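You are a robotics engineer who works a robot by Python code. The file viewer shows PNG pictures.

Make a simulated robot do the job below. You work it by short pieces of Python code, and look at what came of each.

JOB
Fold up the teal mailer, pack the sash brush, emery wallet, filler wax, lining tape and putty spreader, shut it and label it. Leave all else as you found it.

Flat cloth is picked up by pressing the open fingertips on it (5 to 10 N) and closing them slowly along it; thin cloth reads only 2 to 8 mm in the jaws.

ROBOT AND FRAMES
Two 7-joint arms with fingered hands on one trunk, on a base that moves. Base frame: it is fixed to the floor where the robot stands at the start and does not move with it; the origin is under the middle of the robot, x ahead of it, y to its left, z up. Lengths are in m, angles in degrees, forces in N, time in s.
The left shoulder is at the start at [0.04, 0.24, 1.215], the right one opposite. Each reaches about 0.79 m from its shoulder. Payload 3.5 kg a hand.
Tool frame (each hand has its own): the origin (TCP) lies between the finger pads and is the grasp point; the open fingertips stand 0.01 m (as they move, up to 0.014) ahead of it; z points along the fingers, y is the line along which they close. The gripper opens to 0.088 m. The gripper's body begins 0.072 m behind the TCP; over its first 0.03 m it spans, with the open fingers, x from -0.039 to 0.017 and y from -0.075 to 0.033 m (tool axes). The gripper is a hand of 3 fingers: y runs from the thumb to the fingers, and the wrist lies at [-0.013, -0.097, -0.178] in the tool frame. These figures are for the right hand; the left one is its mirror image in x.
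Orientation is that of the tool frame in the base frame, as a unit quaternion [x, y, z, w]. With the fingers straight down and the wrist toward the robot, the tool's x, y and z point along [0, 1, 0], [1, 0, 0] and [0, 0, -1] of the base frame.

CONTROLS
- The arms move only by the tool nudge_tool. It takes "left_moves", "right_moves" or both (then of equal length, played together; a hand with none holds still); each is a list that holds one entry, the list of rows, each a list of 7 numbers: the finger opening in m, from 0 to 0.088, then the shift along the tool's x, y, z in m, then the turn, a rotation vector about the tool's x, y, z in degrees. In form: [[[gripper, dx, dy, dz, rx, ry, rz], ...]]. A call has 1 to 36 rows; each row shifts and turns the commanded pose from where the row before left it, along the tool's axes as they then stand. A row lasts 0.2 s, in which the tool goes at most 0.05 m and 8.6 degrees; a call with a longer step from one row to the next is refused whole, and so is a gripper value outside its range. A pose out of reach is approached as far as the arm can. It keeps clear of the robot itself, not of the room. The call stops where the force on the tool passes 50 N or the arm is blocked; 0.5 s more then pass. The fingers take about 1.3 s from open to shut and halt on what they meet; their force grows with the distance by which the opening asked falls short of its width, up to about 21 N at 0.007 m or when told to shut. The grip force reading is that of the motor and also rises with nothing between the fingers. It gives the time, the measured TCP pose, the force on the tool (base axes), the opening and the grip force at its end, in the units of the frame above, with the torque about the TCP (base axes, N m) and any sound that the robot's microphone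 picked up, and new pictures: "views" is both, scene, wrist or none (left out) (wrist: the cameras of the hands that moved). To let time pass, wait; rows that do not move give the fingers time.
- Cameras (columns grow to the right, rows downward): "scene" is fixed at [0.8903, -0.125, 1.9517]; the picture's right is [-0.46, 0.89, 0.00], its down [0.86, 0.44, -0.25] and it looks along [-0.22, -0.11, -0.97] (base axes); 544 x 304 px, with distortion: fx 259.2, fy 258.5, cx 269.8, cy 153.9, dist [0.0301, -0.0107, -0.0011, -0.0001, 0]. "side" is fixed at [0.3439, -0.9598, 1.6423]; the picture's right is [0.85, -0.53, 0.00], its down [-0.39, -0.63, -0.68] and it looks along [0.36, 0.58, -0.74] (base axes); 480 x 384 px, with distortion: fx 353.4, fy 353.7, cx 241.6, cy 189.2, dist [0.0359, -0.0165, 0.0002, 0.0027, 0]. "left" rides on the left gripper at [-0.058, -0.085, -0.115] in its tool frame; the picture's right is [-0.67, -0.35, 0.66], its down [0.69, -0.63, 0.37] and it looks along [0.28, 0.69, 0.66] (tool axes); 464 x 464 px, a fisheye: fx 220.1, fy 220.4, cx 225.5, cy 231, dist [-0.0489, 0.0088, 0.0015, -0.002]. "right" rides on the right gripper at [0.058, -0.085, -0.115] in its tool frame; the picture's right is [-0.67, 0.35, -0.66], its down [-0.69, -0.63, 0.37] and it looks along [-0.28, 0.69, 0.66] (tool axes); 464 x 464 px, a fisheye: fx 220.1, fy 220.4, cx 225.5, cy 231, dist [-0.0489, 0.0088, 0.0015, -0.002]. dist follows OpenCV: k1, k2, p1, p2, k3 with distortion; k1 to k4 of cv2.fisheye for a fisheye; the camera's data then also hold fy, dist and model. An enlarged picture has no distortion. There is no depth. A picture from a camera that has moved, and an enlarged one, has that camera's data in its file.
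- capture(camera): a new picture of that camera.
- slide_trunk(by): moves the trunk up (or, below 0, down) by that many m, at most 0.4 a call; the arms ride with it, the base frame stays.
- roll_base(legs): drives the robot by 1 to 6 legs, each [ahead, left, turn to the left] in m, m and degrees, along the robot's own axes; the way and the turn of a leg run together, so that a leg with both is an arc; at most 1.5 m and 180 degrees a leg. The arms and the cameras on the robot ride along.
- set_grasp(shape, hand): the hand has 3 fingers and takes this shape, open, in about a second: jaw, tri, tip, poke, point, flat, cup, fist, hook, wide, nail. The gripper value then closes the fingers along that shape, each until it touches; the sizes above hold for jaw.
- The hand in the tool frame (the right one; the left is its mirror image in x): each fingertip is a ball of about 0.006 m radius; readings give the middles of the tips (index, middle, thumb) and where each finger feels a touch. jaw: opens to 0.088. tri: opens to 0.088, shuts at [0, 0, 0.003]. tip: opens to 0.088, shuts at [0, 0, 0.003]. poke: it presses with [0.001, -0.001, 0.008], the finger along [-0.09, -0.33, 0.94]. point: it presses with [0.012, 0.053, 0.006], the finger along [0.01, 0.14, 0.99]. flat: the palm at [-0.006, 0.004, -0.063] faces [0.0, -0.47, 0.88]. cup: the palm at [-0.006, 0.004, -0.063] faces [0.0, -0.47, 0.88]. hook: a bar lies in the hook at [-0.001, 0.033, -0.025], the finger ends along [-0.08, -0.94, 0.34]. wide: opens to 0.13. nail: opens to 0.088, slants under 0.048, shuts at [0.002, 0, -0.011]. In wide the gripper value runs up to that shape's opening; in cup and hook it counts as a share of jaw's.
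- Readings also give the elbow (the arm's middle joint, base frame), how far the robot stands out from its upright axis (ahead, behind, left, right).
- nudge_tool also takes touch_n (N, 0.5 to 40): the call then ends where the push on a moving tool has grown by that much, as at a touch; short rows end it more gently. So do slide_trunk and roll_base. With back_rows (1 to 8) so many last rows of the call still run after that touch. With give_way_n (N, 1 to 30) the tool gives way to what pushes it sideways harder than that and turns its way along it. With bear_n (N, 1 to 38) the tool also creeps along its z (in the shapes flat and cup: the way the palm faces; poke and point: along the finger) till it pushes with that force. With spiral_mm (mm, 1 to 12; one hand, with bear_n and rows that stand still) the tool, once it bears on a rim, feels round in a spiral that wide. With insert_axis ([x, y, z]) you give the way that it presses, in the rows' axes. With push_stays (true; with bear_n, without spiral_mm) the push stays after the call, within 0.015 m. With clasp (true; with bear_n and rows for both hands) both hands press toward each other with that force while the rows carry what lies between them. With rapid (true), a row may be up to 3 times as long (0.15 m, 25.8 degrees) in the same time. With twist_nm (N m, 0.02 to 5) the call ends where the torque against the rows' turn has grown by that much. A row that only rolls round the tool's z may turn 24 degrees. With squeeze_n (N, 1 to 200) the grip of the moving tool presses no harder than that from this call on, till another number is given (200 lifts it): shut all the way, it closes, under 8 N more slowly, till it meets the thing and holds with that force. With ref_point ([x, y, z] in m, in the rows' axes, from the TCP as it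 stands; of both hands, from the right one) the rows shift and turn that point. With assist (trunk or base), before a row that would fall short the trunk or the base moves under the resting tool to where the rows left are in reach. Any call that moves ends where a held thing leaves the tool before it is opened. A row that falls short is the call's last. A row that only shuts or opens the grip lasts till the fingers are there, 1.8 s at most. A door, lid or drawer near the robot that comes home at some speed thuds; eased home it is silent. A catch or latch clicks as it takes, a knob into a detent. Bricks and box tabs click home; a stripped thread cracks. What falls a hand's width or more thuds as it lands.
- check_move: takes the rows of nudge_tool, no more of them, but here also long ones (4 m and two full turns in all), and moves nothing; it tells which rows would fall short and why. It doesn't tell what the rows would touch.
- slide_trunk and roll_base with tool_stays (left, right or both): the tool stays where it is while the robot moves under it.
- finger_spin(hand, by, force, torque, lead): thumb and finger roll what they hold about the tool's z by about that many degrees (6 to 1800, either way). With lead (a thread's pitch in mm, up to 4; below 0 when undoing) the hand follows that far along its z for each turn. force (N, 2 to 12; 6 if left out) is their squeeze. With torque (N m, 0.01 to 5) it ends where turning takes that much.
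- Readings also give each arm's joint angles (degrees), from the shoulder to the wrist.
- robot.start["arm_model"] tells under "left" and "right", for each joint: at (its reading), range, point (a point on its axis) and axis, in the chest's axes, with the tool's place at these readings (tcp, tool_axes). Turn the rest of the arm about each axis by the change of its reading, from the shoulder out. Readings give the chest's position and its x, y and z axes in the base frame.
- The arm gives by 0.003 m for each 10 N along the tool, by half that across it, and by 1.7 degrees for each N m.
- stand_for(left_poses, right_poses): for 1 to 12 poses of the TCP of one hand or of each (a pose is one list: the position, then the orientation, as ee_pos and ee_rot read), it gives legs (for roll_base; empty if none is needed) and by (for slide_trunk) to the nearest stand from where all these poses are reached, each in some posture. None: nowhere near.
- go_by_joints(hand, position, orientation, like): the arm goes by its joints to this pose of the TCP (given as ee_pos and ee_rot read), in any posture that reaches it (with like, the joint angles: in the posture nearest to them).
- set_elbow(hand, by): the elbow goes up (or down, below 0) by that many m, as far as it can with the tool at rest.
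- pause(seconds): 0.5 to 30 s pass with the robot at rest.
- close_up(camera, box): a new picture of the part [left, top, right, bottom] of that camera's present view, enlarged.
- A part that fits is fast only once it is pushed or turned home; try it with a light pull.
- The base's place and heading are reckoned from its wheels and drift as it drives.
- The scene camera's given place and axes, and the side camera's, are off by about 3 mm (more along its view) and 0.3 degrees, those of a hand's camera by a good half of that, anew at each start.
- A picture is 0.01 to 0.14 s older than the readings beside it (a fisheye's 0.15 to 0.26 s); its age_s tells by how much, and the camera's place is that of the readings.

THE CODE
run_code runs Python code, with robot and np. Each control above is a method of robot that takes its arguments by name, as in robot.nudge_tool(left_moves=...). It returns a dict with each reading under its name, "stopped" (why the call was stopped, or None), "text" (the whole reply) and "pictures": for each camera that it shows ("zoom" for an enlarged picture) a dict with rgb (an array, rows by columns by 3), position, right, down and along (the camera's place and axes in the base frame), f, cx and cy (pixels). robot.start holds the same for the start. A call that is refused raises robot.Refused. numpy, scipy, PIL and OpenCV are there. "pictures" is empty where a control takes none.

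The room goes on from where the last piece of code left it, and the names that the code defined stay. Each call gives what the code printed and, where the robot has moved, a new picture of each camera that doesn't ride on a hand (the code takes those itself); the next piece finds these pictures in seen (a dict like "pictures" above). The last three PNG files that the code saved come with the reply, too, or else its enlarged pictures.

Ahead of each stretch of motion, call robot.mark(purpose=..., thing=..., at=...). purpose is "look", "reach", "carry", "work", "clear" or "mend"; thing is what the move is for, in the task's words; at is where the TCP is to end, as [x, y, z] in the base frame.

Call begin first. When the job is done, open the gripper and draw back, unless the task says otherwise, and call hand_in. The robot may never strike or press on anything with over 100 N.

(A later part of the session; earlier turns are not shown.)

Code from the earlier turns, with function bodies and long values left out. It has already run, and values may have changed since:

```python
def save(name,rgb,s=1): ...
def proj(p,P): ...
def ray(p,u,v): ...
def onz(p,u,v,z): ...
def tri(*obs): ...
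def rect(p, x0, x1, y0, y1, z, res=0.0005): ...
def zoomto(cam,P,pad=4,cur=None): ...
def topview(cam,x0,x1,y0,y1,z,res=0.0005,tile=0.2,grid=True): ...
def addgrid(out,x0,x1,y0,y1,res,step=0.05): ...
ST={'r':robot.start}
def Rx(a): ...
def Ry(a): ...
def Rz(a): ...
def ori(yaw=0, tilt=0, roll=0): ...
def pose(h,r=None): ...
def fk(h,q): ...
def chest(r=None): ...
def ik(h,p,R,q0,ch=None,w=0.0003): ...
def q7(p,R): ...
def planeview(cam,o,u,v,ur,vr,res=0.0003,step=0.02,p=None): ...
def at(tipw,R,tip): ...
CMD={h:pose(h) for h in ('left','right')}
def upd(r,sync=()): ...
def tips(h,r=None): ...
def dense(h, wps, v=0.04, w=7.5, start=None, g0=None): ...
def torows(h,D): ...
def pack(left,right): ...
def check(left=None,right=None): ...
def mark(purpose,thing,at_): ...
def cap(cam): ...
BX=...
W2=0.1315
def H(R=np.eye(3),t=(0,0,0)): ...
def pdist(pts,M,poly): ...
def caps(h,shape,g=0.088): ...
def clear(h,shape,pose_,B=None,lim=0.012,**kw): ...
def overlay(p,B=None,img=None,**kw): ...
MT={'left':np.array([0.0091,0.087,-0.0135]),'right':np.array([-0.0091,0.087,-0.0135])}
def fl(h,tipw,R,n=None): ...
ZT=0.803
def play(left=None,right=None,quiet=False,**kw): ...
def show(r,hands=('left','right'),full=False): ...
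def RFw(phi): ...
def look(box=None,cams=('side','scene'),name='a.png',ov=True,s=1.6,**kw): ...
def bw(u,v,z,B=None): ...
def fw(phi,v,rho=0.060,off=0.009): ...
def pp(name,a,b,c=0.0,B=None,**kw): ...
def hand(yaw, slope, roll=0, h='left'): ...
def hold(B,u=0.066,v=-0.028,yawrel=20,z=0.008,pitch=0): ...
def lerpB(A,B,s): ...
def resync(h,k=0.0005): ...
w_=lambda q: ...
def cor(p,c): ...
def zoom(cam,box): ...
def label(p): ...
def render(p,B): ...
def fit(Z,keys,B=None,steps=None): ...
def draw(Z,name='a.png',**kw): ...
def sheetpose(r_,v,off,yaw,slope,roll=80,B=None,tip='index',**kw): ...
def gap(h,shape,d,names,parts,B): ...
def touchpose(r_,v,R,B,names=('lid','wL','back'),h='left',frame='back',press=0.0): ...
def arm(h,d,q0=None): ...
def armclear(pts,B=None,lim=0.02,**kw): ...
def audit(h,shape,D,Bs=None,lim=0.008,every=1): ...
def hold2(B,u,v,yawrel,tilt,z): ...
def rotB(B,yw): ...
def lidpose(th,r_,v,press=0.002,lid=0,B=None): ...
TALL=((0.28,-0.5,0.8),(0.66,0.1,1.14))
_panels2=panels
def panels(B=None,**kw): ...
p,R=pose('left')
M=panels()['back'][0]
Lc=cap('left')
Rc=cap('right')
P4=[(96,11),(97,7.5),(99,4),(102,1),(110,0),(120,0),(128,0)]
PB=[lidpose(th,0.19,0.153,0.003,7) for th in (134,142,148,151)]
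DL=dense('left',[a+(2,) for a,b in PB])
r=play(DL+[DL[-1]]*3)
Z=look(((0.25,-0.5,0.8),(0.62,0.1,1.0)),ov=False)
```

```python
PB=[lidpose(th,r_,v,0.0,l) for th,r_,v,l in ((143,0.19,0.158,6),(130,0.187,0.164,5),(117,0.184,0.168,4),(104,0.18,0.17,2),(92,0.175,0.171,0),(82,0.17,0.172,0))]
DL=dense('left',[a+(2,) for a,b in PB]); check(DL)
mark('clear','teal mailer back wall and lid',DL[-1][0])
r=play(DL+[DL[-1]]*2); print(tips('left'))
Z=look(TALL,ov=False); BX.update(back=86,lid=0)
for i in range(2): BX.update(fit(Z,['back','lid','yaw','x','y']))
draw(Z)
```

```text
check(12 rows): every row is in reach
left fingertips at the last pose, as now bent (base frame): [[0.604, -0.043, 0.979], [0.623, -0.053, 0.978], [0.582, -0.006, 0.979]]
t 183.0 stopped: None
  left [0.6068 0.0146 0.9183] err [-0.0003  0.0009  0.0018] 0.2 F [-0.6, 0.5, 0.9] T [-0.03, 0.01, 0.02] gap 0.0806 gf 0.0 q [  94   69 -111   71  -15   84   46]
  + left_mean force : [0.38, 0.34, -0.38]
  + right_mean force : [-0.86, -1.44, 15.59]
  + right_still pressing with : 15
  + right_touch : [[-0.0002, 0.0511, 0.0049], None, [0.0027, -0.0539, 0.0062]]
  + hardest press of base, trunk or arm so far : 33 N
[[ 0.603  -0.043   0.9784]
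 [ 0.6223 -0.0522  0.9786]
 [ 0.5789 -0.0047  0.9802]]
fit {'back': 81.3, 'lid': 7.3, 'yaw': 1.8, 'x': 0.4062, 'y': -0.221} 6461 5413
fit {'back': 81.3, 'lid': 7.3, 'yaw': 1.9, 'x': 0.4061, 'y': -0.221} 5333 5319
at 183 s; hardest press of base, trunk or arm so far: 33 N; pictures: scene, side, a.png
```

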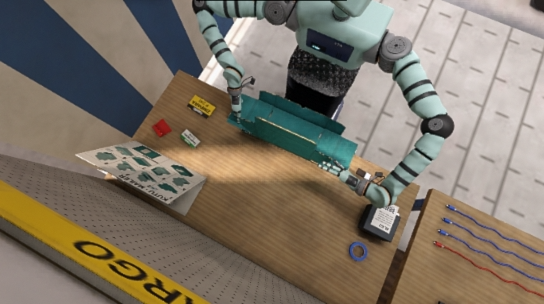

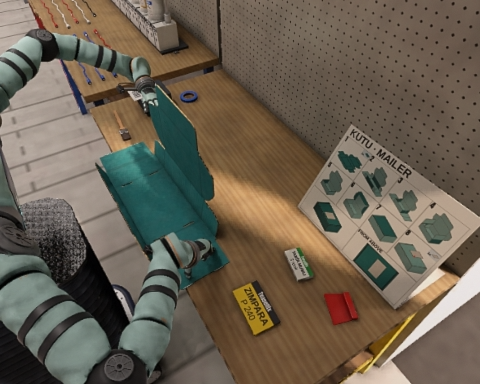

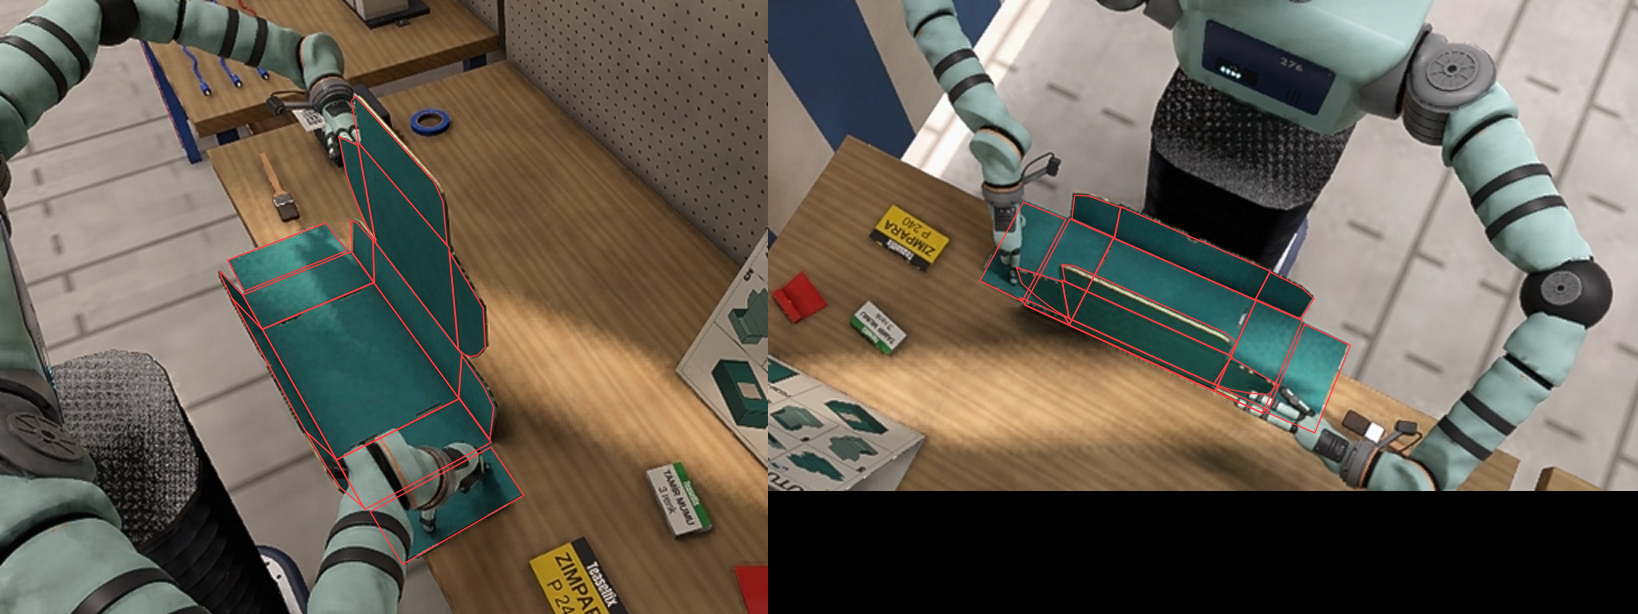

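```python
def earpose(h,name,e,yaw,slope=33,roll=75,a=0.02,b=0.060,press=0.002,B=None,lift=0.0):
    B=dict(B or BX); B[name]=e; s=1 if h=='left' else -1; sa=-1 if name[1]=='F' else 1
    R=hand(s*yaw+B['yaw'],slope,roll,h)
    for off in np.arange(0.03,0.0,-0.001):
        t=pp(name,sa*a,s*b,-off,B=B); t[2]=max(t[2],ZT+0.018)+lift; d=(t-R@MT[h],R,0.088)
        if gap(h,'flat',d,(name,),('index','middle'),B)<=0: break
    t=pp(name,sa*a,s*b,-off+press,B=B); t[2]=max(t[2],ZT+0.018)+lift
    return (t-R@MT[h],R,0.088),B
H5=hold2(BX,0.135,0.0,45,0,0.009)
resync('right'); p,R=CMD['right']
DR=dense('right',[([p[0],p[1]+0.004,0.824],R,0.088,2),hold2(BX,0.138,-0.12,35,0,0.032)+(4,),hold2(BX,0.135,-0.008,45,0,0.022)+(4,),H5+(2,)])
audit('right','jaw',DR,every=3)
EB=[earpose('left','eBL',e,yw,press=pr) for e,yw,pr in ((0,-96,-0.008),(15,-95,0.002),(35,-92,0.002),(55,-90,0.002),(75,-88,0.002),(95,-88,0.002),(112,-88,0.002),(128,-88,0.002),(141,-88,0.002))]
t0=EB[0][0][0]+EB[0][0][1]@MT['left']
Dgo=dense('left',[fl('left',[0.622,-0.005,0.955],hand(-92,18,25),3),fl('left',t0+[0.006,0.012,0.05],hand(-94,30,62),5),EB[0][0]+(4,)])
audit('left','flat',Dgo,every=2); audit('left','flat',[a for a,b in EB],[b for a,b in EB])
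check(Dgo+dense('left',[a for a,b in EB],start=Dgo[-1][:2]),DR);
```

```text
0 ['index-iR 0', 'index-TABLE 2', 'middle-iR -1', 'middle-TABLE 1', 'thumb-iR 0', 'thumb-TABLE 2'] [] [ 41  84 -53 130  56 -53  65] 0.0 elb [ 0.26 -0.75  1.08]
3 [] [] [ 48  77 -54 132  62 -63  65] 0.0 elb [ 0.3  -0.73  1.06]
6 [] [] [ 57  63 -59 130  65 -72  64] 0.0 elb [ 0.35 -0.68  1.03]
9 [] [] [ 63  48 -63 123  65 -76  63] 0.0 elb [ 0.4  -0.62  1.  ]
11 ['index-floor 2', 'index-TABLE 4', 'middle-floor 1', 'middle-TABLE 3', 'thumb-floor 3', 'thumb-TABLE 5'] [] [ 62  46 -64 122  62 -76  63] 0.0 elb [ 0.4  -0.61  0.99]
0 [] [] [  96   70 -114   70  -18   87   51] 0.0 elb [0.38 0.22 1.16]
2 [] [] [  99   69 -120   65  -25   95   60] 0.0 elb [0.38 0.22 1.17]
4 [] [] [ 100   68 -124   66  -24   93   71] 0.0 elb [0.39 0.21 1.17]
6 [] [] [ 101   66 -128   67  -24   92   82] 0.0 elb [0.39 0.2  1.17]
8 [] [] [ 101   63 -131   67  -23   92   92] 0.0 elb [0.4  0.2  1.16]
10 ['index-eBL 6'] [] [ 100   61 -133   68  -21   90   97] 0.0 elb [0.41 0.19 1.15]
12 ['index-eBL 8'] [] [  98   59 -134   67  -18   88  103] 0.0 elb [0.41 0.18 1.14]
0 ['index-eBL 8'] [] [  99   58 -136   67  -16   88  101] 0.0 elb [0.41 0.18 1.15]
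1 ['index-eBL -3'] [] [ 102   63 -138   78  -15   81  103] 0.0 elb [0.4  0.2  1.17]
2 ['index-eBL -3', 'middle-eBL 7'] [] [ 104   68 -138   88  -13   72  108] 0.0 elb [0.38 0.21 1.18]
3 ['index-eBL -2', 'middle-eBL 5'] [] [ 106   71 -139   96  -10   64  111] 0.0 elb [0.37 0.22 1.19]
4 ['index-eBL -3', 'middle-eBL 1'] [] [ 108   73 -139  103   -7   56  114] 0.0 elb [0.36 0.23 1.19]
5 ['index-eBL -3', 'middle-eBL -3'] [] [ 108   71 -138  106   -4   51  116] 0.0 elb [0.37 0.22 1.2 ]
6 ['index-eBL 1', 'middle-eBL -3'] [] [ 108   69 -137  107   -2   48  117] 0.0 elb [0.38 0.21 1.19]
7 ['index-eBL 4', 'middle-eBL -3'] [] [ 108   66 -135  106    0   47  118] 0.0 elb [0.39 0.2  1.19]
8 ['index-eBL 6', 'middle-eBL -3'] [] [ 107   64 -134  104    1   47  119] 0.0 elb [0.4  0.19 1.19]
check(22 rows): every row is in reach
left fingertips at the last pose, as now bent (base frame): [[0.535, -0.132, 0.852], [0.544, -0.13, 0.832], [0.522, -0.113, 0.89]]
right fingertips at the last pose, as now bent (base frame): [[0.542, -0.213, 0.816], [0.511, -0.257, 0.856], [0.474, -0.285, 0.816]]
at 186 s; hardest press of base, trunk or arm so far: 33 N; pictures: scene, side
```

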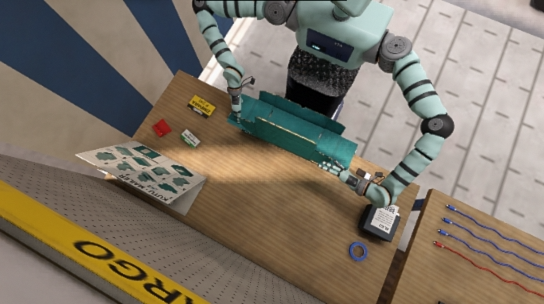

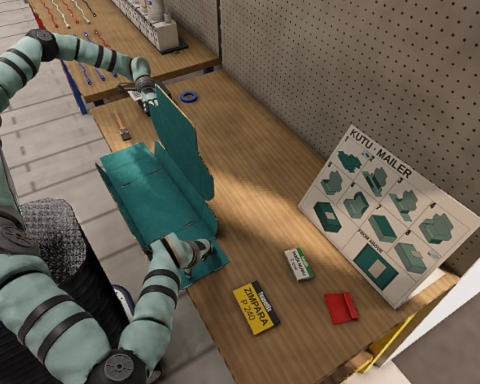

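```python
mark('reach','teal mailer back left ear',Dgo[-1][0])
r=play(Dgo,DR,quiet=True); print(r['right_elbow'],r['left_elbow'],[k for k in r if 'leant' in k])
r=play(right=[H5]*6,bear_n=13,push_stays=True)
mark('work','teal mailer back left ear',EB[-1][0][0])
DL=dense('left',[a+(2,) for a,b in EB[1:]])
r=play(DL+[DL[-1]]*2); print(tips('left'))
LEFTB=((0.38,-0.2,0.8),(0.62,0.08,0.92))
Z=look(LEFTB,ov=True,eBL=139)
```

```text
[0.3949, -0.6125, 0.9873] [0.4025, 0.1959, 1.139] []
t 191.4 stopped: None
  right [ 0.5069 -0.2492  0.8082] err [-0.0017  0.0019 -0.0073] 0.1 F [0.1, -2.1, 12.2] T [-0.04, 0.08, 0.05] gap 0.0815 gf 0.0 q [ 61  45 -64 121  61 -76  63]
  + left_mean force : [0.28, -0.11, 0.17]
  + right_mean force : [-0.24, 0.17, 9.58]
  + right_still pressing with : 13
  + right_touch : [[0.0014, 0.0527, 0.0055], None, [0.0, -0.0507, 0.0047]]
  + hardest press of base, trunk or arm so far : 33 N
t 195.4 stopped: None
  left [ 0.4696 -0.0782  0.8571] err [0.0012 0.003  0.0025] 0.3 F [0.2, 0.1, 0.1] T [0.02, -0.04, 0.02] gap 0.0 gf 0.1 q [  99   70 -121  104  -15   47  133]
  + left_mean force : [-0.34, 0.34, 0.51]
  + left_touch : [None, [0.0125, 0.0962, -0.0162], None]
  + right_mean force : [1.08, -0.18, 14.09]
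  + right_still pressing with : 13
  + right_touch : [[0.0022, 0.0479, 0.0074], None, [0.0017, -0.0531, 0.0056]]
  + hardest press of base, trunk or arm so far : 33 N
[[ 0.5359 -0.1292  0.8529]
 [ 0.5428 -0.1269  0.8329]
 [ 0.5218 -0.1104  0.8919]]
at 196 s; hardest press of base, trunk or arm so far: 33 N; pictures: scene, side, a.png
```

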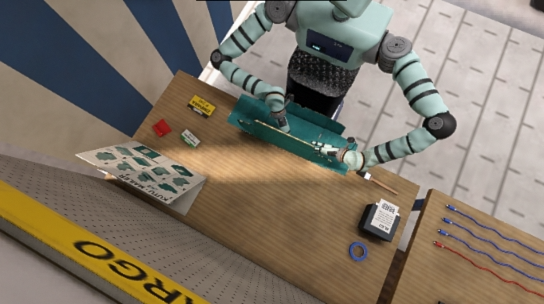

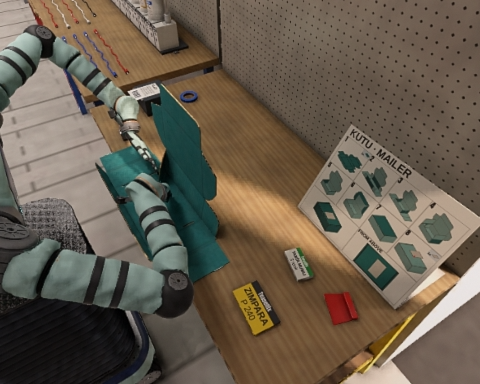

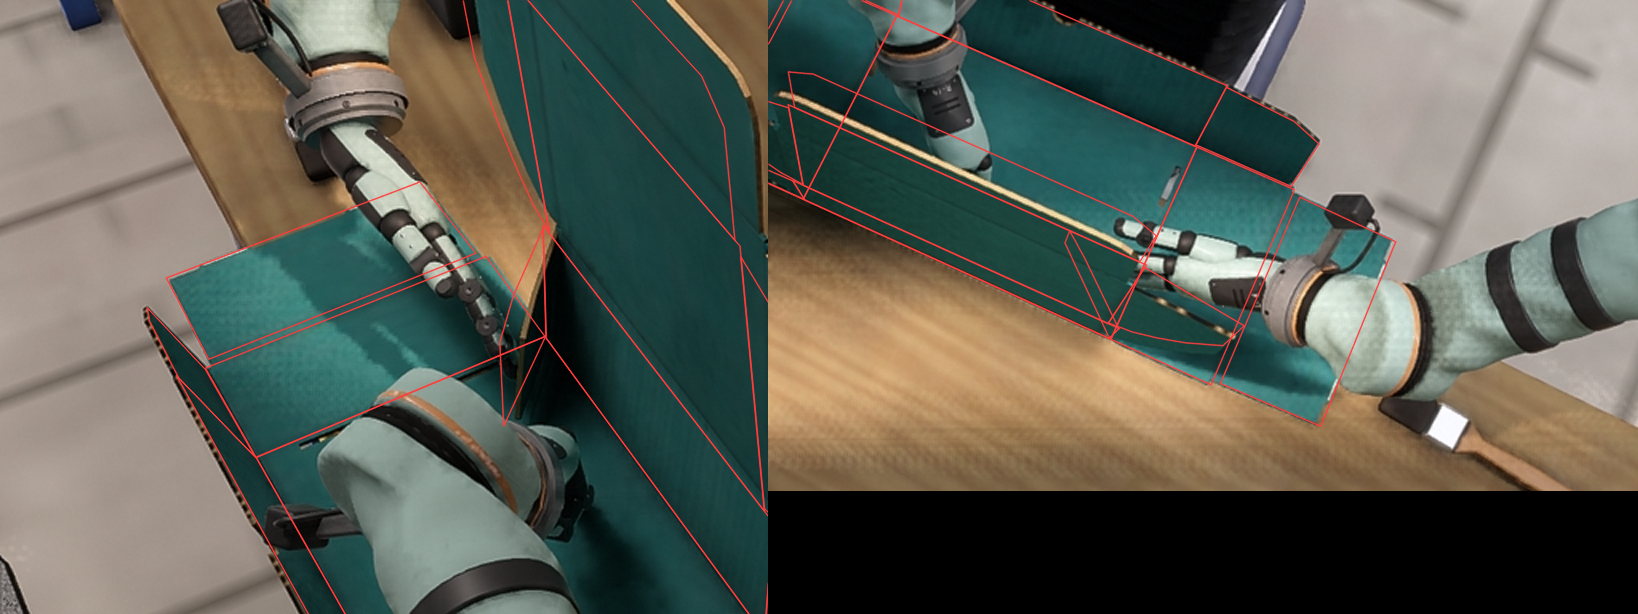

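```python
B77=dict(BX,back=77)
D1=[earpose('left','eBL',e,-88,B=B77)[0] for e in (141,144,144)]
D2=[earpose('left','eBL',e,-88,press=-0.001,B=B77)[0] for e in (125,100,75,55)]
EF=[earpose('left','eFL',e,yw,press=pr,roll=78) for e,yw,pr in ((0,-80,-0.008),(15,-80,0.002),(35,-82,0.002),(55,-84,0.002),(75,-86,0.002),(95,-88,0.002),(112,-90,0.002),(128,-92,0.002),(141,-94,0.003),(147,-95,0.003))]
t0=EF[0][0][0]+EF[0][0][1]@MT['left']
Dgo=dense('left',[fl('left',bw(0.07,0.205,0.035),hand(-84,33,76),3),fl('left',bw(0.0,0.235,0.035),hand(-80,33,78),2),fl('left',bw(-0.03,0.222,0.028),hand(-78,33,78),1),EF[0][0]+(2,)],start=D2[-1][:2])
audit('left','flat',Dgo,[dict(BX,eBL=76)]*len(Dgo),every=1); audit('left','flat',[a for a,b in EF],[b for a,b in EF])
D=dense('left',D1+D2)+Dgo
check(D+dense('left',[a for a,b in EF],start=Dgo[-1][:2]));
```

```text
0 [] [] [  98   83 -125  103  -23   60  123] 0.0 elb [0.33 0.26 1.17]
1 [] [] [  99   87 -127  108  -24   58  124] 0.0 elb [0.3  0.27 1.18]
2 [] [] [  99   92 -128  113  -26   57  125] 0.0 elb [0.28 0.28 1.18]
3 [] [] [  97  100 -129  119  -30   55  126] 0.0 elb [0.24 0.3  1.18]
4 [] [] [  94  108 -129  124  -34   55  127] 0.0 elb [0.2  0.3  1.19]
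5 [] [] [  92  111 -132  130  -34   47  128] 0.0 elb [0.18 0.31 1.19]
6 [] [] [  91  107 -132  131  -30   42  128] 0.0 elb [0.2  0.3  1.18]
7 ['middle-eFL 7'] [] [  90  103 -131  132  -26   38  128] 0.0 elb [0.22 0.3  1.18]
0 ['middle-eFL 7'] [] [  92  103 -133  132  -26   38  128] 0.0 elb [0.22 0.3  1.18]
1 ['index-eFL -1', 'middle-eFL -3'] [] [  94  100 -131  129  -24   40  129] 0.0 elb [0.24 0.3  1.18]
2 ['index-eFL -2', 'middle-eFL -3'] [] [  96   97 -129  126  -24   42  131] 0.0 elb [0.25 0.29 1.18]
3 ['index-eFL -3', 'middle-eFL -3'] [] [  97   93 -128  123  -24   44  132] 0.0 elb [0.28 0.29 1.18]
4 ['index-eFL -3', 'middle-eFL -2'] [] [  98   89 -126  122  -23   44  134] 0.0 elb [0.3  0.28 1.18]
5 ['index-eFL -2', 'middle-eFL -1'] [] [  99   85 -125  121  -22   43  135] 0.0 elb [0.31 0.27 1.18]
6 ['index-eFL -3', 'middle-eFL -1'] [] [  99   82 -124  121  -22   41  136] 0.0 elb [0.33 0.26 1.18]
7 ['index-eFL -3', 'middle-eFL -1'] [] [  99   80 -124  122  -21   40  137] 0.0 elb [0.34 0.25 1.17]
8 ['index-eFL -4', 'middle-eFL -2'] [] [  99   77 -124  122  -21   39  137] 0.0 elb [0.35 0.25 1.17]
9 ['index-eFL -4', 'middle-eFL -2'] [] [  99   77 -124  123  -22   38  137] 0.0 elb [0.35 0.24 1.17]
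check(25 rows): every row is in reach
left fingertips at the last pose, as now bent (base frame): [[0.433, -0.139, 0.856], [0.439, -0.136, 0.835], [0.423, -0.119, 0.895]]
at 198 s; hardest press of base, trunk or arm so far: 33 N; pictures: scene, side
```

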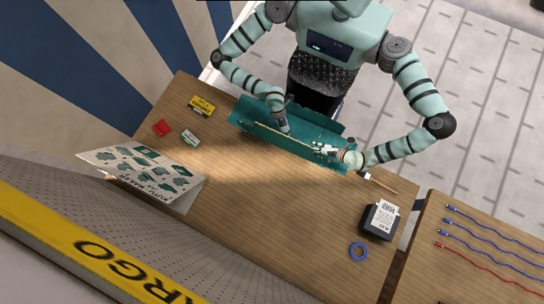

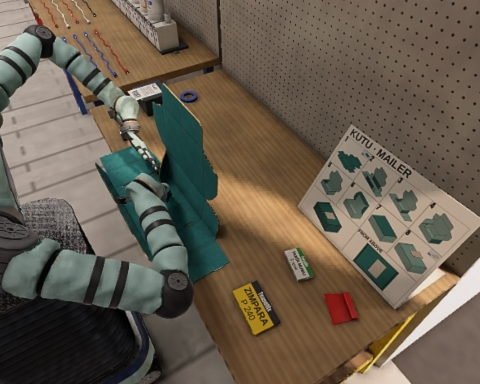

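```python
r=play(dense('left',D1),quiet=True)
mark('reach','teal mailer front left ear',Dgo[-1][0])
r=play(dense('left',D2)+Dgo)
Z=look(TALL,ov=False); BX.update(back=79,eBL=75)
BX.update(fit(Z,['back','lid','yaw','x','y']))
Z=look(LEFTB,ov=True); Rc=cap('right'); save('b.png',overlay(Rc),2)
```

```text
t 203.7 stopped: None
  left [0.3029 0.004  0.8489] err [-0.0004 -0.001   0.0004] 0.1 F [-0.2, 0.1, -0.4] T [-0.03, -0.01, 0.0] gap 0.0 gf 0.0 q [  86  103 -126  132  -27   38  129]
  + right_still pressing with : 13
  + right_touch : [[0.0022, 0.0467, 0.0079], None, [-0.0013, -0.0515, 0.0073]]
  + hardest press of base, trunk or arm so far : 33 N
fit {'back': 72.8, 'lid': 2.6, 'yaw': 1.9, 'x': 0.406, 'y': -0.2229} 16882 7231
at 206 s; hardest press of base, trunk or arm so far: 33 N; pictures: scene, side, a.png, b.png
```

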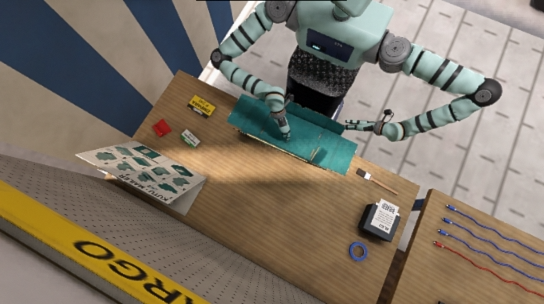

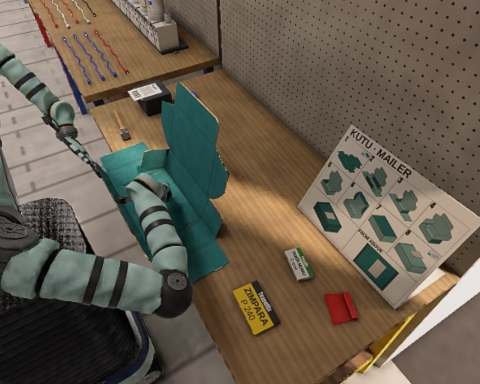

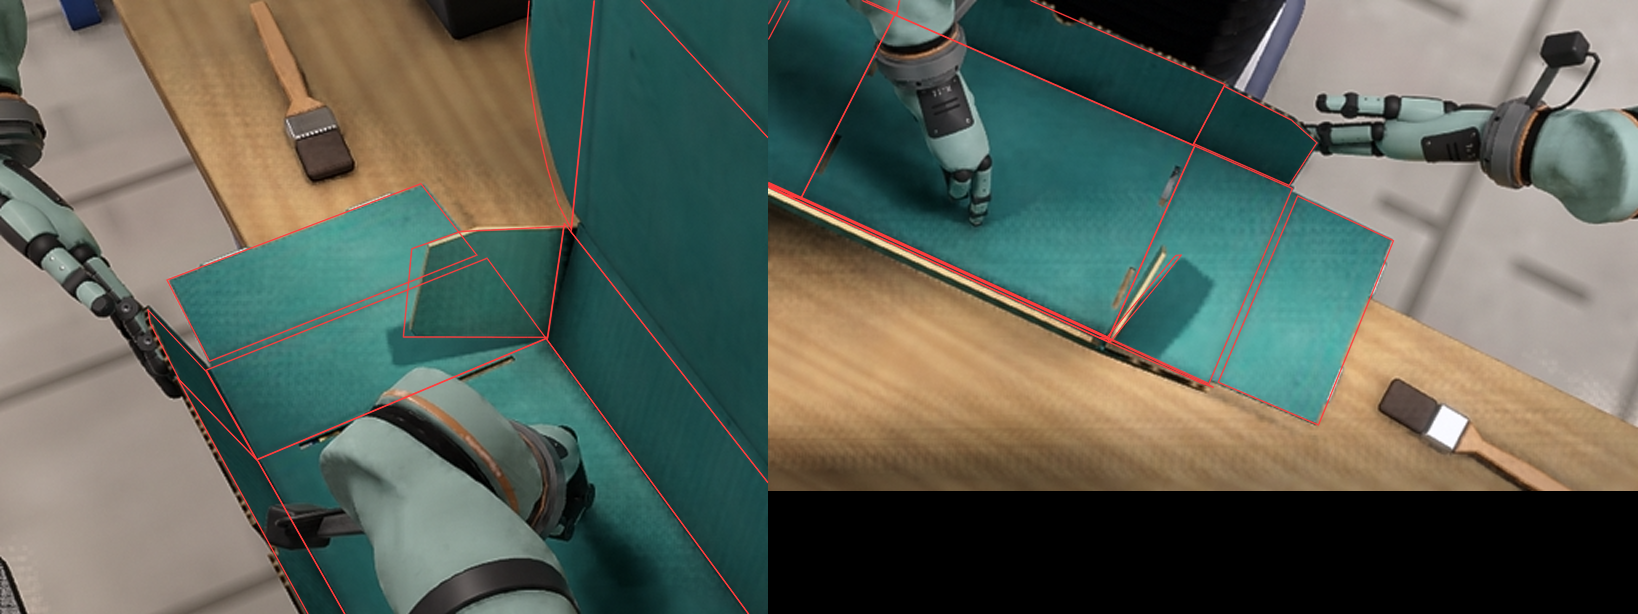

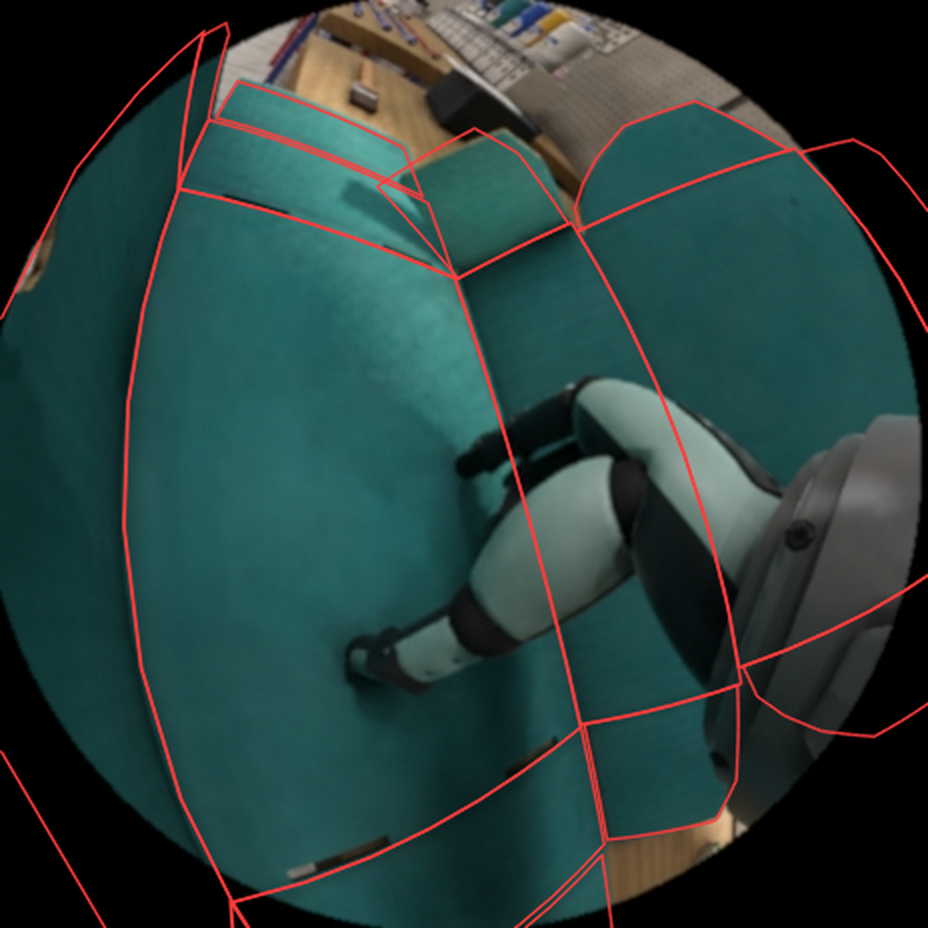

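```python
BX['eBL']=81
EF=[earpose('left','eFL',e,yw,press=pr,roll=78,a=0.018,b=0.058) for e,yw,pr in ((15,-80,0.002),(35,-82,0.002),(55,-84,0.002),(75,-86,0.002),(95,-88,0.002),(112,-90,0.002),(128,-92,0.003),(141,-94,0.003),(148,-95,0.004))]
mark('work','teal mailer front left ear',EF[-1][0][0])
DL=dense('left',[a+(2,) for a,b in EF])
r=play(DL+[DL[-1]]*2); print(tips('left'))
Z=look(LEFTB,ov=True,eFL=142); Rc=cap('right'); save('b.png',overlay(Rc,eFL=142),2)
```

```text
t 210.9 stopped: None
  left [ 0.3699 -0.0818  0.8604] err [0.0008 0.001  0.0018] 0.2 F [0.8, 0.3, 0.8] T [0.03, -0.02, 0.02] gap 0.0807 gf 0.1 q [  94   78 -118  123  -27   39  141]
  + left_mean force : [0.57, 0.79, 0.28]
  + left_touch : [None, [0.0081, 0.0879, -0.0086], None]
  + right_mean force : [1.74, 1.6, 13.38]
  + right_still pressing with : 13
  + right_touch : [[0.003, 0.0475, 0.0076], None, [-0.0008, -0.0511, 0.0071]]
  + hardest press of base, trunk or arm so far : 33 N
[[ 0.4305 -0.1389  0.8549]
 [ 0.4342 -0.1378  0.8326]
 [ 0.4203 -0.1187  0.8933]]
at 212 s; hardest press of base, trunk or arm so far: 33 N; pictures: scene, side, a.png, b.png
```

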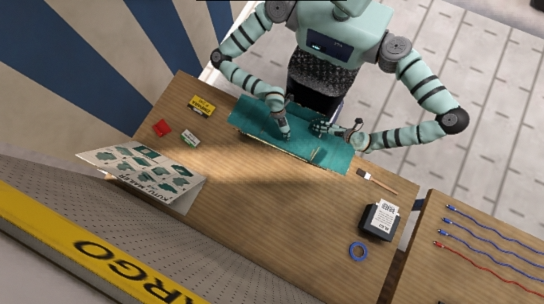

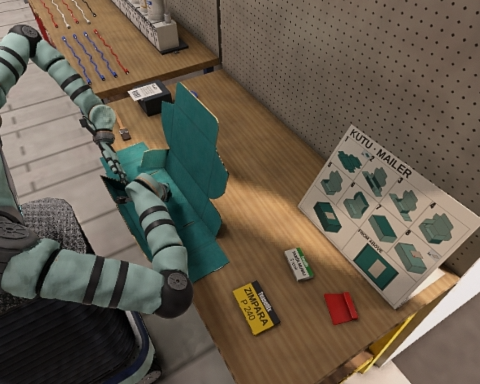

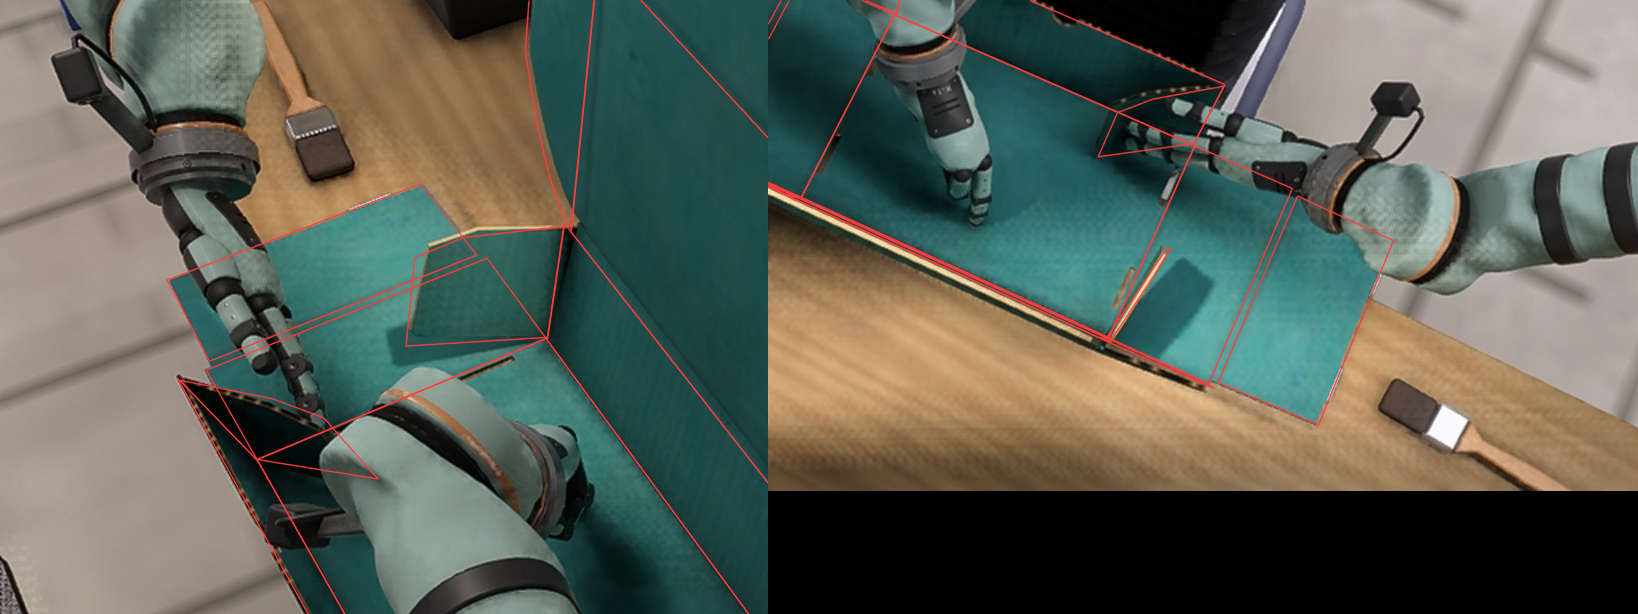

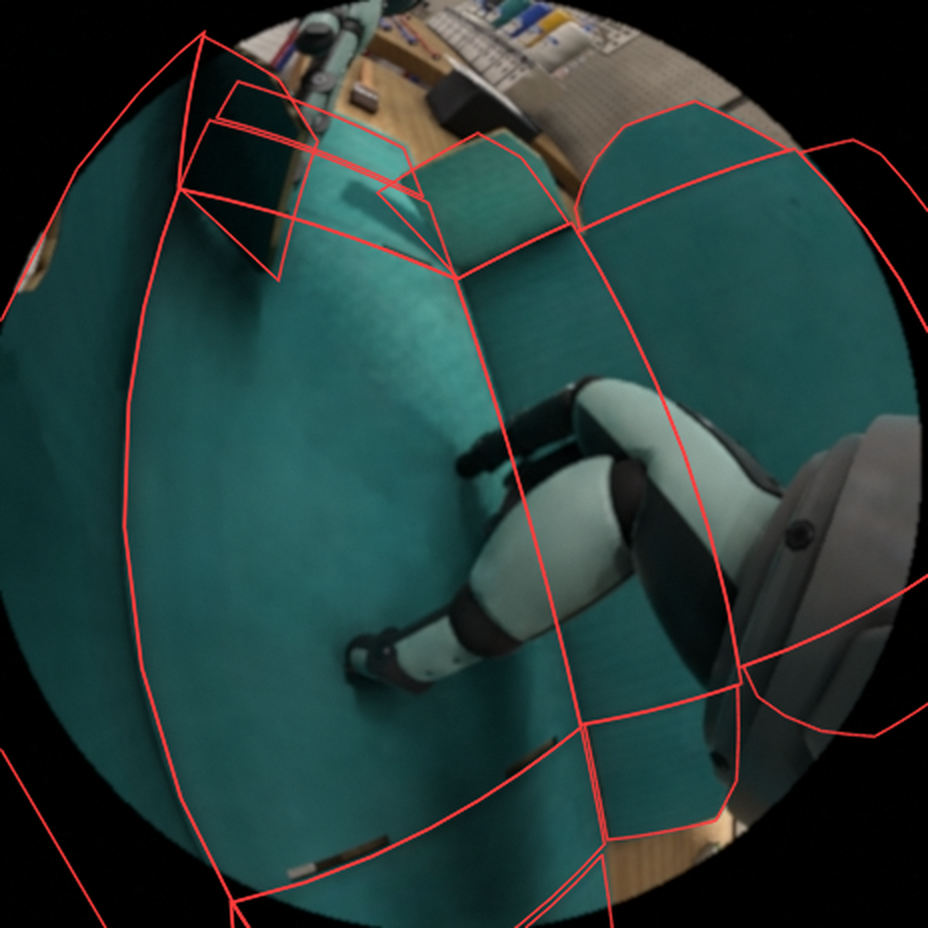

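```python
def sw(h,u,w,z,B=None):
    s=1 if h=='left' else -1; return bw(u,s*(W2-w),z,B)
def jawp(h,F,yaw,tilt,g,B=None):
    B=B or BX; s=1 if h=='left' else -1; R=ori(s*yaw+B['yaw'],tilt); return (np.array(F)-R@np.array([0,g/2+0.006,0.0025]),R,g)
def liftpose(h,al,u,rho,yaw,tilt=38,press=0.002,B=None):
    n='L' if h=='left' else 'R'; B=dict(B or BX); B['s'+n]=al; B['i'+n]=0; a=np.radians(al)
    f=lambda off:jawp(h,sw(h,u,-rho*np.cos(a)-off*np.sin(a),rho*np.sin(a)-off*np.cos(a),B),yaw,tilt,0.088,B)
    for off in np.arange(0.07,0.0,-0.001):
        if gap(h,'jaw',f(off),('s'+n,'i'+n),('index','middle','palm'),B)<=0: break
    return f(off-press),B
def rollpose(h,th,s_,zT=None,u=0.083,tilt=38,press=0.002,wT=-0.0085,B=None):
    n='L' if h=='left' else 'R'; B=dict(B or BX); B['s'+n]=90; B['i'+n]=th; a=np.radians(th); off=0.0076-press
    rim=np.array([0.006*np.sin(a/2),0.083+0.006*np.cos(a/2)]); F=rim+s_*np.array([np.sin(a),np.cos(a)])+off*np.array([-np.cos(a),np.sin(a)]); g=0.088
    if zT is not None:
        d=F-np.array([wT,zT]); g=min(0.088,np.linalg.norm(d)-0.012); tilt=np.degrees(np.arctan2(d[1],d[0]))
    return jawp(h,sw(h,u,F[0],F[1],B),-88,tilt,g,B),B
BX['eFL']=82
LIFT=[(0,0.022,0.140,-70),(12,0.022,0.138,-70),(25,0.022,0.137,-71),(38,0.025,0.138,-73),(51,0.04,0.14,-77),(64,0.058,0.143,-82),(77,0.074,0.147,-86),(89,0.083,0.151,-88)]
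PL=[liftpose('left',*a) for a in LIFT]
ROLL=[(15,0.066,None),(30,0.065,None),(45,0.063,None),(60,0.061,None),(75,0.058,None),(90,0.055,0.036),(105,0.054,0.034),(120,0.053,0.031),(135,0.053,0.029),(150,0.053,0.028),(165,0.054,0.027),(180,0.055,0.026)]
PR=[rollpose('left',*a) for a in ROLL]
audit('left','jaw',[a for a,b in PL+PR],[b for a,b in PL+PR],lim=0.006)
print([round(a[2],3) for a,b in PR])
```

```text
0 ['middle-iL -2'] [] [ 38  88 -89  99  10  63   3] 0.0 elb [0.23 0.31 1.08]
1 ['middle-iL -3'] [] [ 40  94 -88 106  10  61   6] 0.0 elb [0.22 0.31 1.11]
2 ['middle-iL -2'] [] [ 42 100 -87 112   9  59  10] 0.0 elb [0.21 0.31 1.14]
3 ['middle-iL -2'] [] [ 46 104 -85 117   7  57  17] 0.0 elb [0.2  0.31 1.16]
4 ['index-iL -2', 'middle-iL -2'] [] [ 51 104 -82 119   2  54  28] 0.0 elb [0.21 0.31 1.16]
5 ['index-iL -3', 'middle-iL -1'] [] [ 58 100 -81 118  -5  54  39] 0.0 elb [0.23 0.31 1.16]
6 ['index-iL -2', 'middle-iL -2'] [] [ 64  95 -80 116  -9  53  48] 0.0 elb [0.25 0.3  1.15]
7 ['index-iL -3', 'middle-iL -3'] [] [ 68  91 -80 116 -11  50  53] 0.0 elb [0.27 0.29 1.14]
8 ['index-iL -1', 'middle-iL -1'] [] [ 70  89 -80 117 -10  45  56] 0.0 elb [0.28 0.29 1.14]
9 ['index-iL -1', 'middle-iL -1'] [] [ 70  86 -81 118 -10  42  57] 0.0 elb [0.29 0.29 1.13]
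10 ['index-iL -1', 'middle-iL -1'] [] [ 69  84 -81 118  -9  39  57] 0.0 elb [0.3  0.28 1.12]
11 ['index-iL -1', 'middle-iL -1'] [] [ 68  81 -81 117  -9  36  57] 0.0 elb [0.31 0.28 1.11]
12 ['index-iL -1', 'middle-iL -1'] [] [ 66  79 -81 116  -9  36  55] 0.0 elb [0.32 0.27 1.1 ]
13 ['index-iL -1', 'middle-iL -1', 'thumb-eFL 0', 'thumb-sL 2'] [] [ 63  76 -79 114  -7  36  51] 0.0 elb [0.32 0.27 1.08]
14 ['index-iL -1', 'middle-iL -1', 'thumb-eFL -0', 'thumb-sL 2'] [] [ 70  76 -86 116 -11  31  59] 0.0 elb [0.33 0.27 1.1 ]
15 ['index-iL -1', 'middle-iL -1', 'thumb-eFL -1', 'thumb-sL 2'] [] [ 77  76 -93 117 -15  27  66] 0.0 elb [0.34 0.26 1.11]
16 ['index-iL -1', 'middle-iL -1', 'thumb-eFL -1', 'thumb-sL 2'] [] [  85   75 -101  118  -18   23   73] 0.0 elb [0.35 0.25 1.13]
17 ['index-iL -1', 'middle-iL -2', 'thumb-eFL -1', 'thumb-sL 1'] [] [  94   73 -111  118  -21   20   80] 0.0 elb [0.36 0.24 1.16]
18 ['index-iL -1', 'middle-iL -2', 'thumb-eFL -1', 'thumb-sL 1'] [] [ 104   70 -121  119  -23   17   86] 0.0 elb [0.38 0.22 1.18]
19 ['palm-iL 4', 'index-sL 5', 'index-iL -1', 'middle-sL 4', 'middle-iL -2', 'thumb-eFL -1', 'thumb-sL 1'] [] [ 110   67 -128  119  -23   15   90] 0.0 elb [0.39 0.2  1.2 ]
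[0.088, 0.088, 0.088, 0.088, 0.088, np.float64(0.076), np.float64(0.068), np.float64(0.059), np.float64(0.048), np.float64(0.036), np.float64(0.022), np.float64(0.008)]
at 212 s; hardest press of base, trunk or arm so far: 33 N; pictures: none, as the robot has not moved
```

```python
D2=[earpose('left','eFL',e,yw,press=-0.001,roll=78,a=0.018,b=0.058)[0] for e,yw in ((130,-92),(105,-89),(80,-86),(62,-84))]
P0=jawp('left',sw('left',0.02,-0.195,0.004),-70,38,0.088)
D=dense('left',D2+[fl('left',bw(0.03,0.22,0.04),hand(-76,22,48),4),P0+(6,)])
audit('left','flat',D[4:],every=2,lim=0.01); print(clear('left','jaw',P0)); check(D)
mark('reach','teal mailer left side wall',PL[0][0][0])
r=play(D)
r=upd(robot.set_grasp(shape='jaw',hand='left')); print(r['left_fingertips'],r['left_elbow'])
Z=look(TALL,ov=False); BX.update(fit(Z,['back','front','yaw','x','y']))
Z=look(LEFTB,ov=True); Rc=cap('right'); save('b.png',overlay(Rc),2)
```

```text
0 [] [] [  87   95 -119  123  -25   43  125] 0.0 elb [0.26 0.29 1.17]
2 [] [] [  80   99 -116  120  -20   47   99] 0.0 elb [0.24 0.3  1.17]
4 [] [] [  73  101 -114  117  -12   50   73] 0.0 elb [0.22 0.31 1.16]
6 [] [] [  67  101 -112  112   -3   55   48] 0.0 elb [0.22 0.31 1.16]
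8 [] [] [  60   99 -110  105    4   64   23] 0.0 elb [0.22 0.31 1.15]
10 [] [] [  53   95 -107   97    7   76    0] 0.0 elb [0.23 0.31 1.12]
[]
check(15 rows): every row is in reach
left fingertips at the last pose, as now bent (base frame): [[0.41, 0.091, 0.846], [0.431, 0.09, 0.849], [0.374, 0.117, 0.842]]
t 217.5 stopped: None
  left [0.4012 0.143  0.7809] err [0.0013 0.0009 0.0012] 0.4 F [0.4, 0.3, -0.6] T [-0.03, -0.01, -0.06] gap 0.0001 gf 0.1 q [  50   96 -104   97    6   76    1]
  + right_still pressing with : 13
  + right_touch : [[0.0026, 0.0468, 0.008], None, [-0.001, -0.0504, 0.0065]]
  + hardest press of base, trunk or arm so far : 33 N
[[-0.0054, 0.0508, 0.0031], [0.0086, 0.0539, 0.0029], [-0.0074, -0.0442, 0.003]] [0.2224, 0.3049, 1.1229]
fit {'back': 72.8, 'front': 70.1, 'yaw': 1.9, 'x': 0.406, 'y': -0.2229} 8096 7243
at 221 s; hardest press of base, trunk or arm so far: 33 N; pictures: scene, side, a.png, b.png
```

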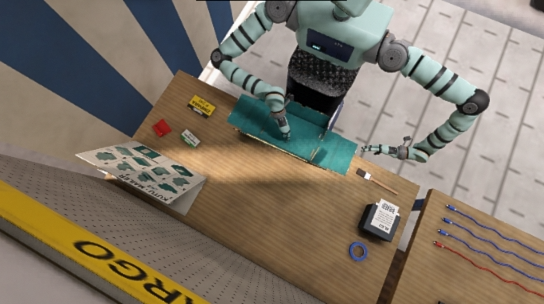

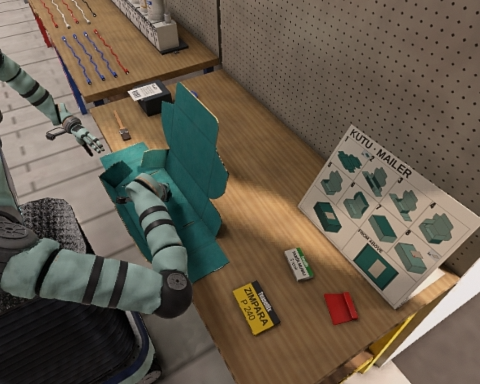

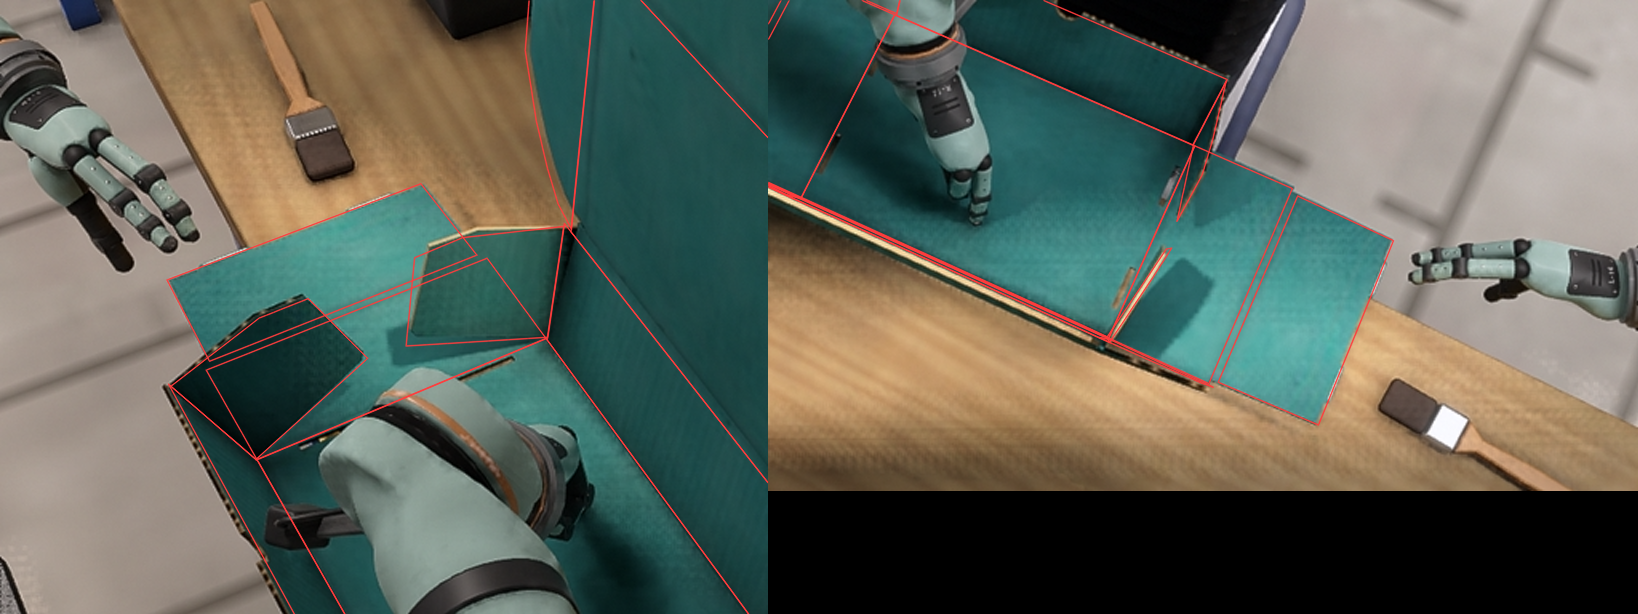

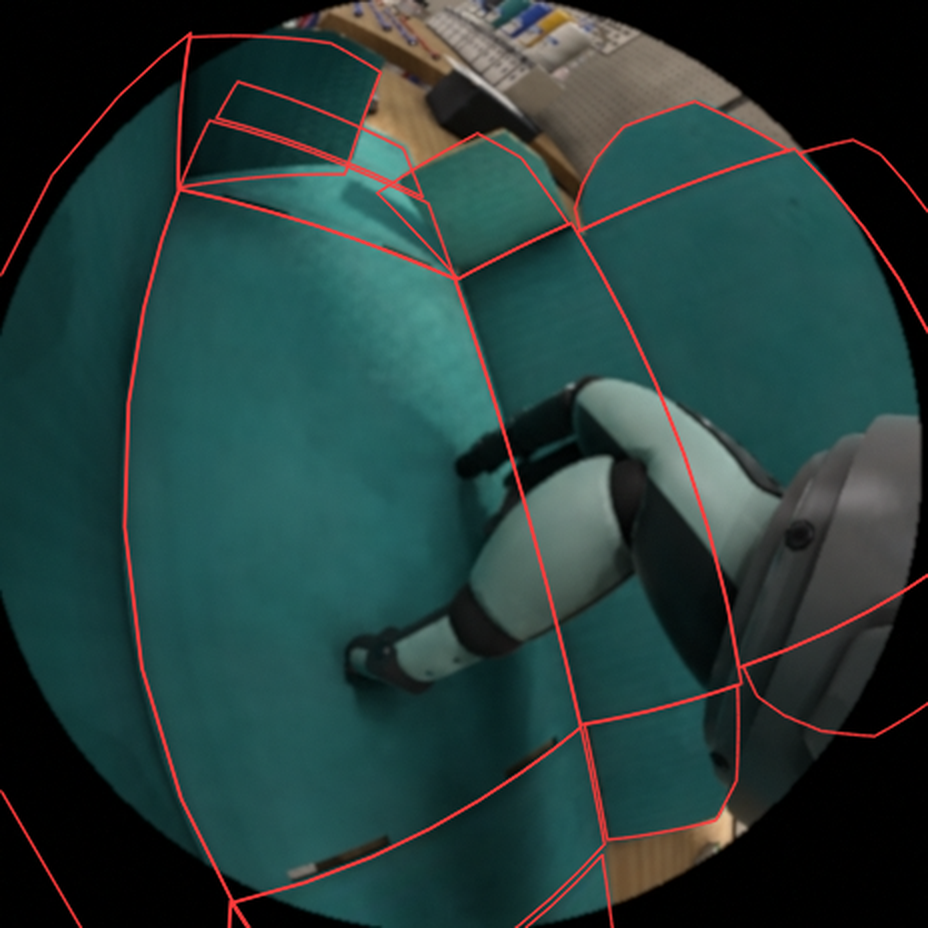

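```python
PL=[liftpose('left',*a) for a in LIFT]
F0=PL[0][0][0]
Da=dense('left',[jawp('left',sw('left',0.02,-0.19,-0.042),-70,38,0.088)+(3,),(F0+[0,0,-0.012],PL[0][0][1],0.088,3)])
print([clear('left','jaw',d,lim=0.006) for d in Da])
D=Da+dense('left',[a+(2,) for a,b in PL[1:]],start=Da[-1][:2]); check(D)
mark('work','teal mailer left side wall',PL[-1][0][0])
r=play(D+[D[-1]]*2); print(tips('left'),r['left_elbow'])
LB2=((0.38,-0.22,0.8),(0.62,0.0,0.99))
BX.update(sL=88)
Z=look(LB2,ov=True); Rc=cap('right'); Lc=cap('left'); save('b.png',np.hstack([overlay(Rc),overlay(Lc)]),1.6)
```

```text
[[], [], [], [], [], []]
check(20 rows): every row is in reach
left fingertips at the last pose, as now bent (base frame): [[0.48, -0.081, 0.956], [0.494, -0.082, 0.956], [0.479, -0.002, 0.896]]
t 228.3 stopped: None
  left [ 0.4803 -0.0401  0.9266] err [-0.0013  0.0011  0.    ] 0.4 F [0.5, -0.4, 0.3] T [-0.05, -0.01, -0.02] gap 0.0868 gf 0.0 q [ 79  91 -95 116  -4  50  47]
  + left_mean force : [0.18, 0.7, 0.26]
  + left_touch : [None, [0.0065, 0.0521, 0.0086], None]
  + right_mean force : [1.64, 1.0, 13.29]
  + right_still pressing with : 13
  + right_touch : [[0.0029, 0.047, 0.008], None, [-0.0005, -0.0504, 0.0072]]
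  + hardest press of base, trunk or arm so far : 33 N
[[ 0.4782 -0.0784  0.9522]
 [ 0.4923 -0.0807  0.9554]
 [ 0.4781 -0.0015  0.8952]] [0.2793, 0.283, 1.1596]
at 229 s; hardest press of base, trunk or arm so far: 33 N; pictures: scene, side, a.png, b.png
```

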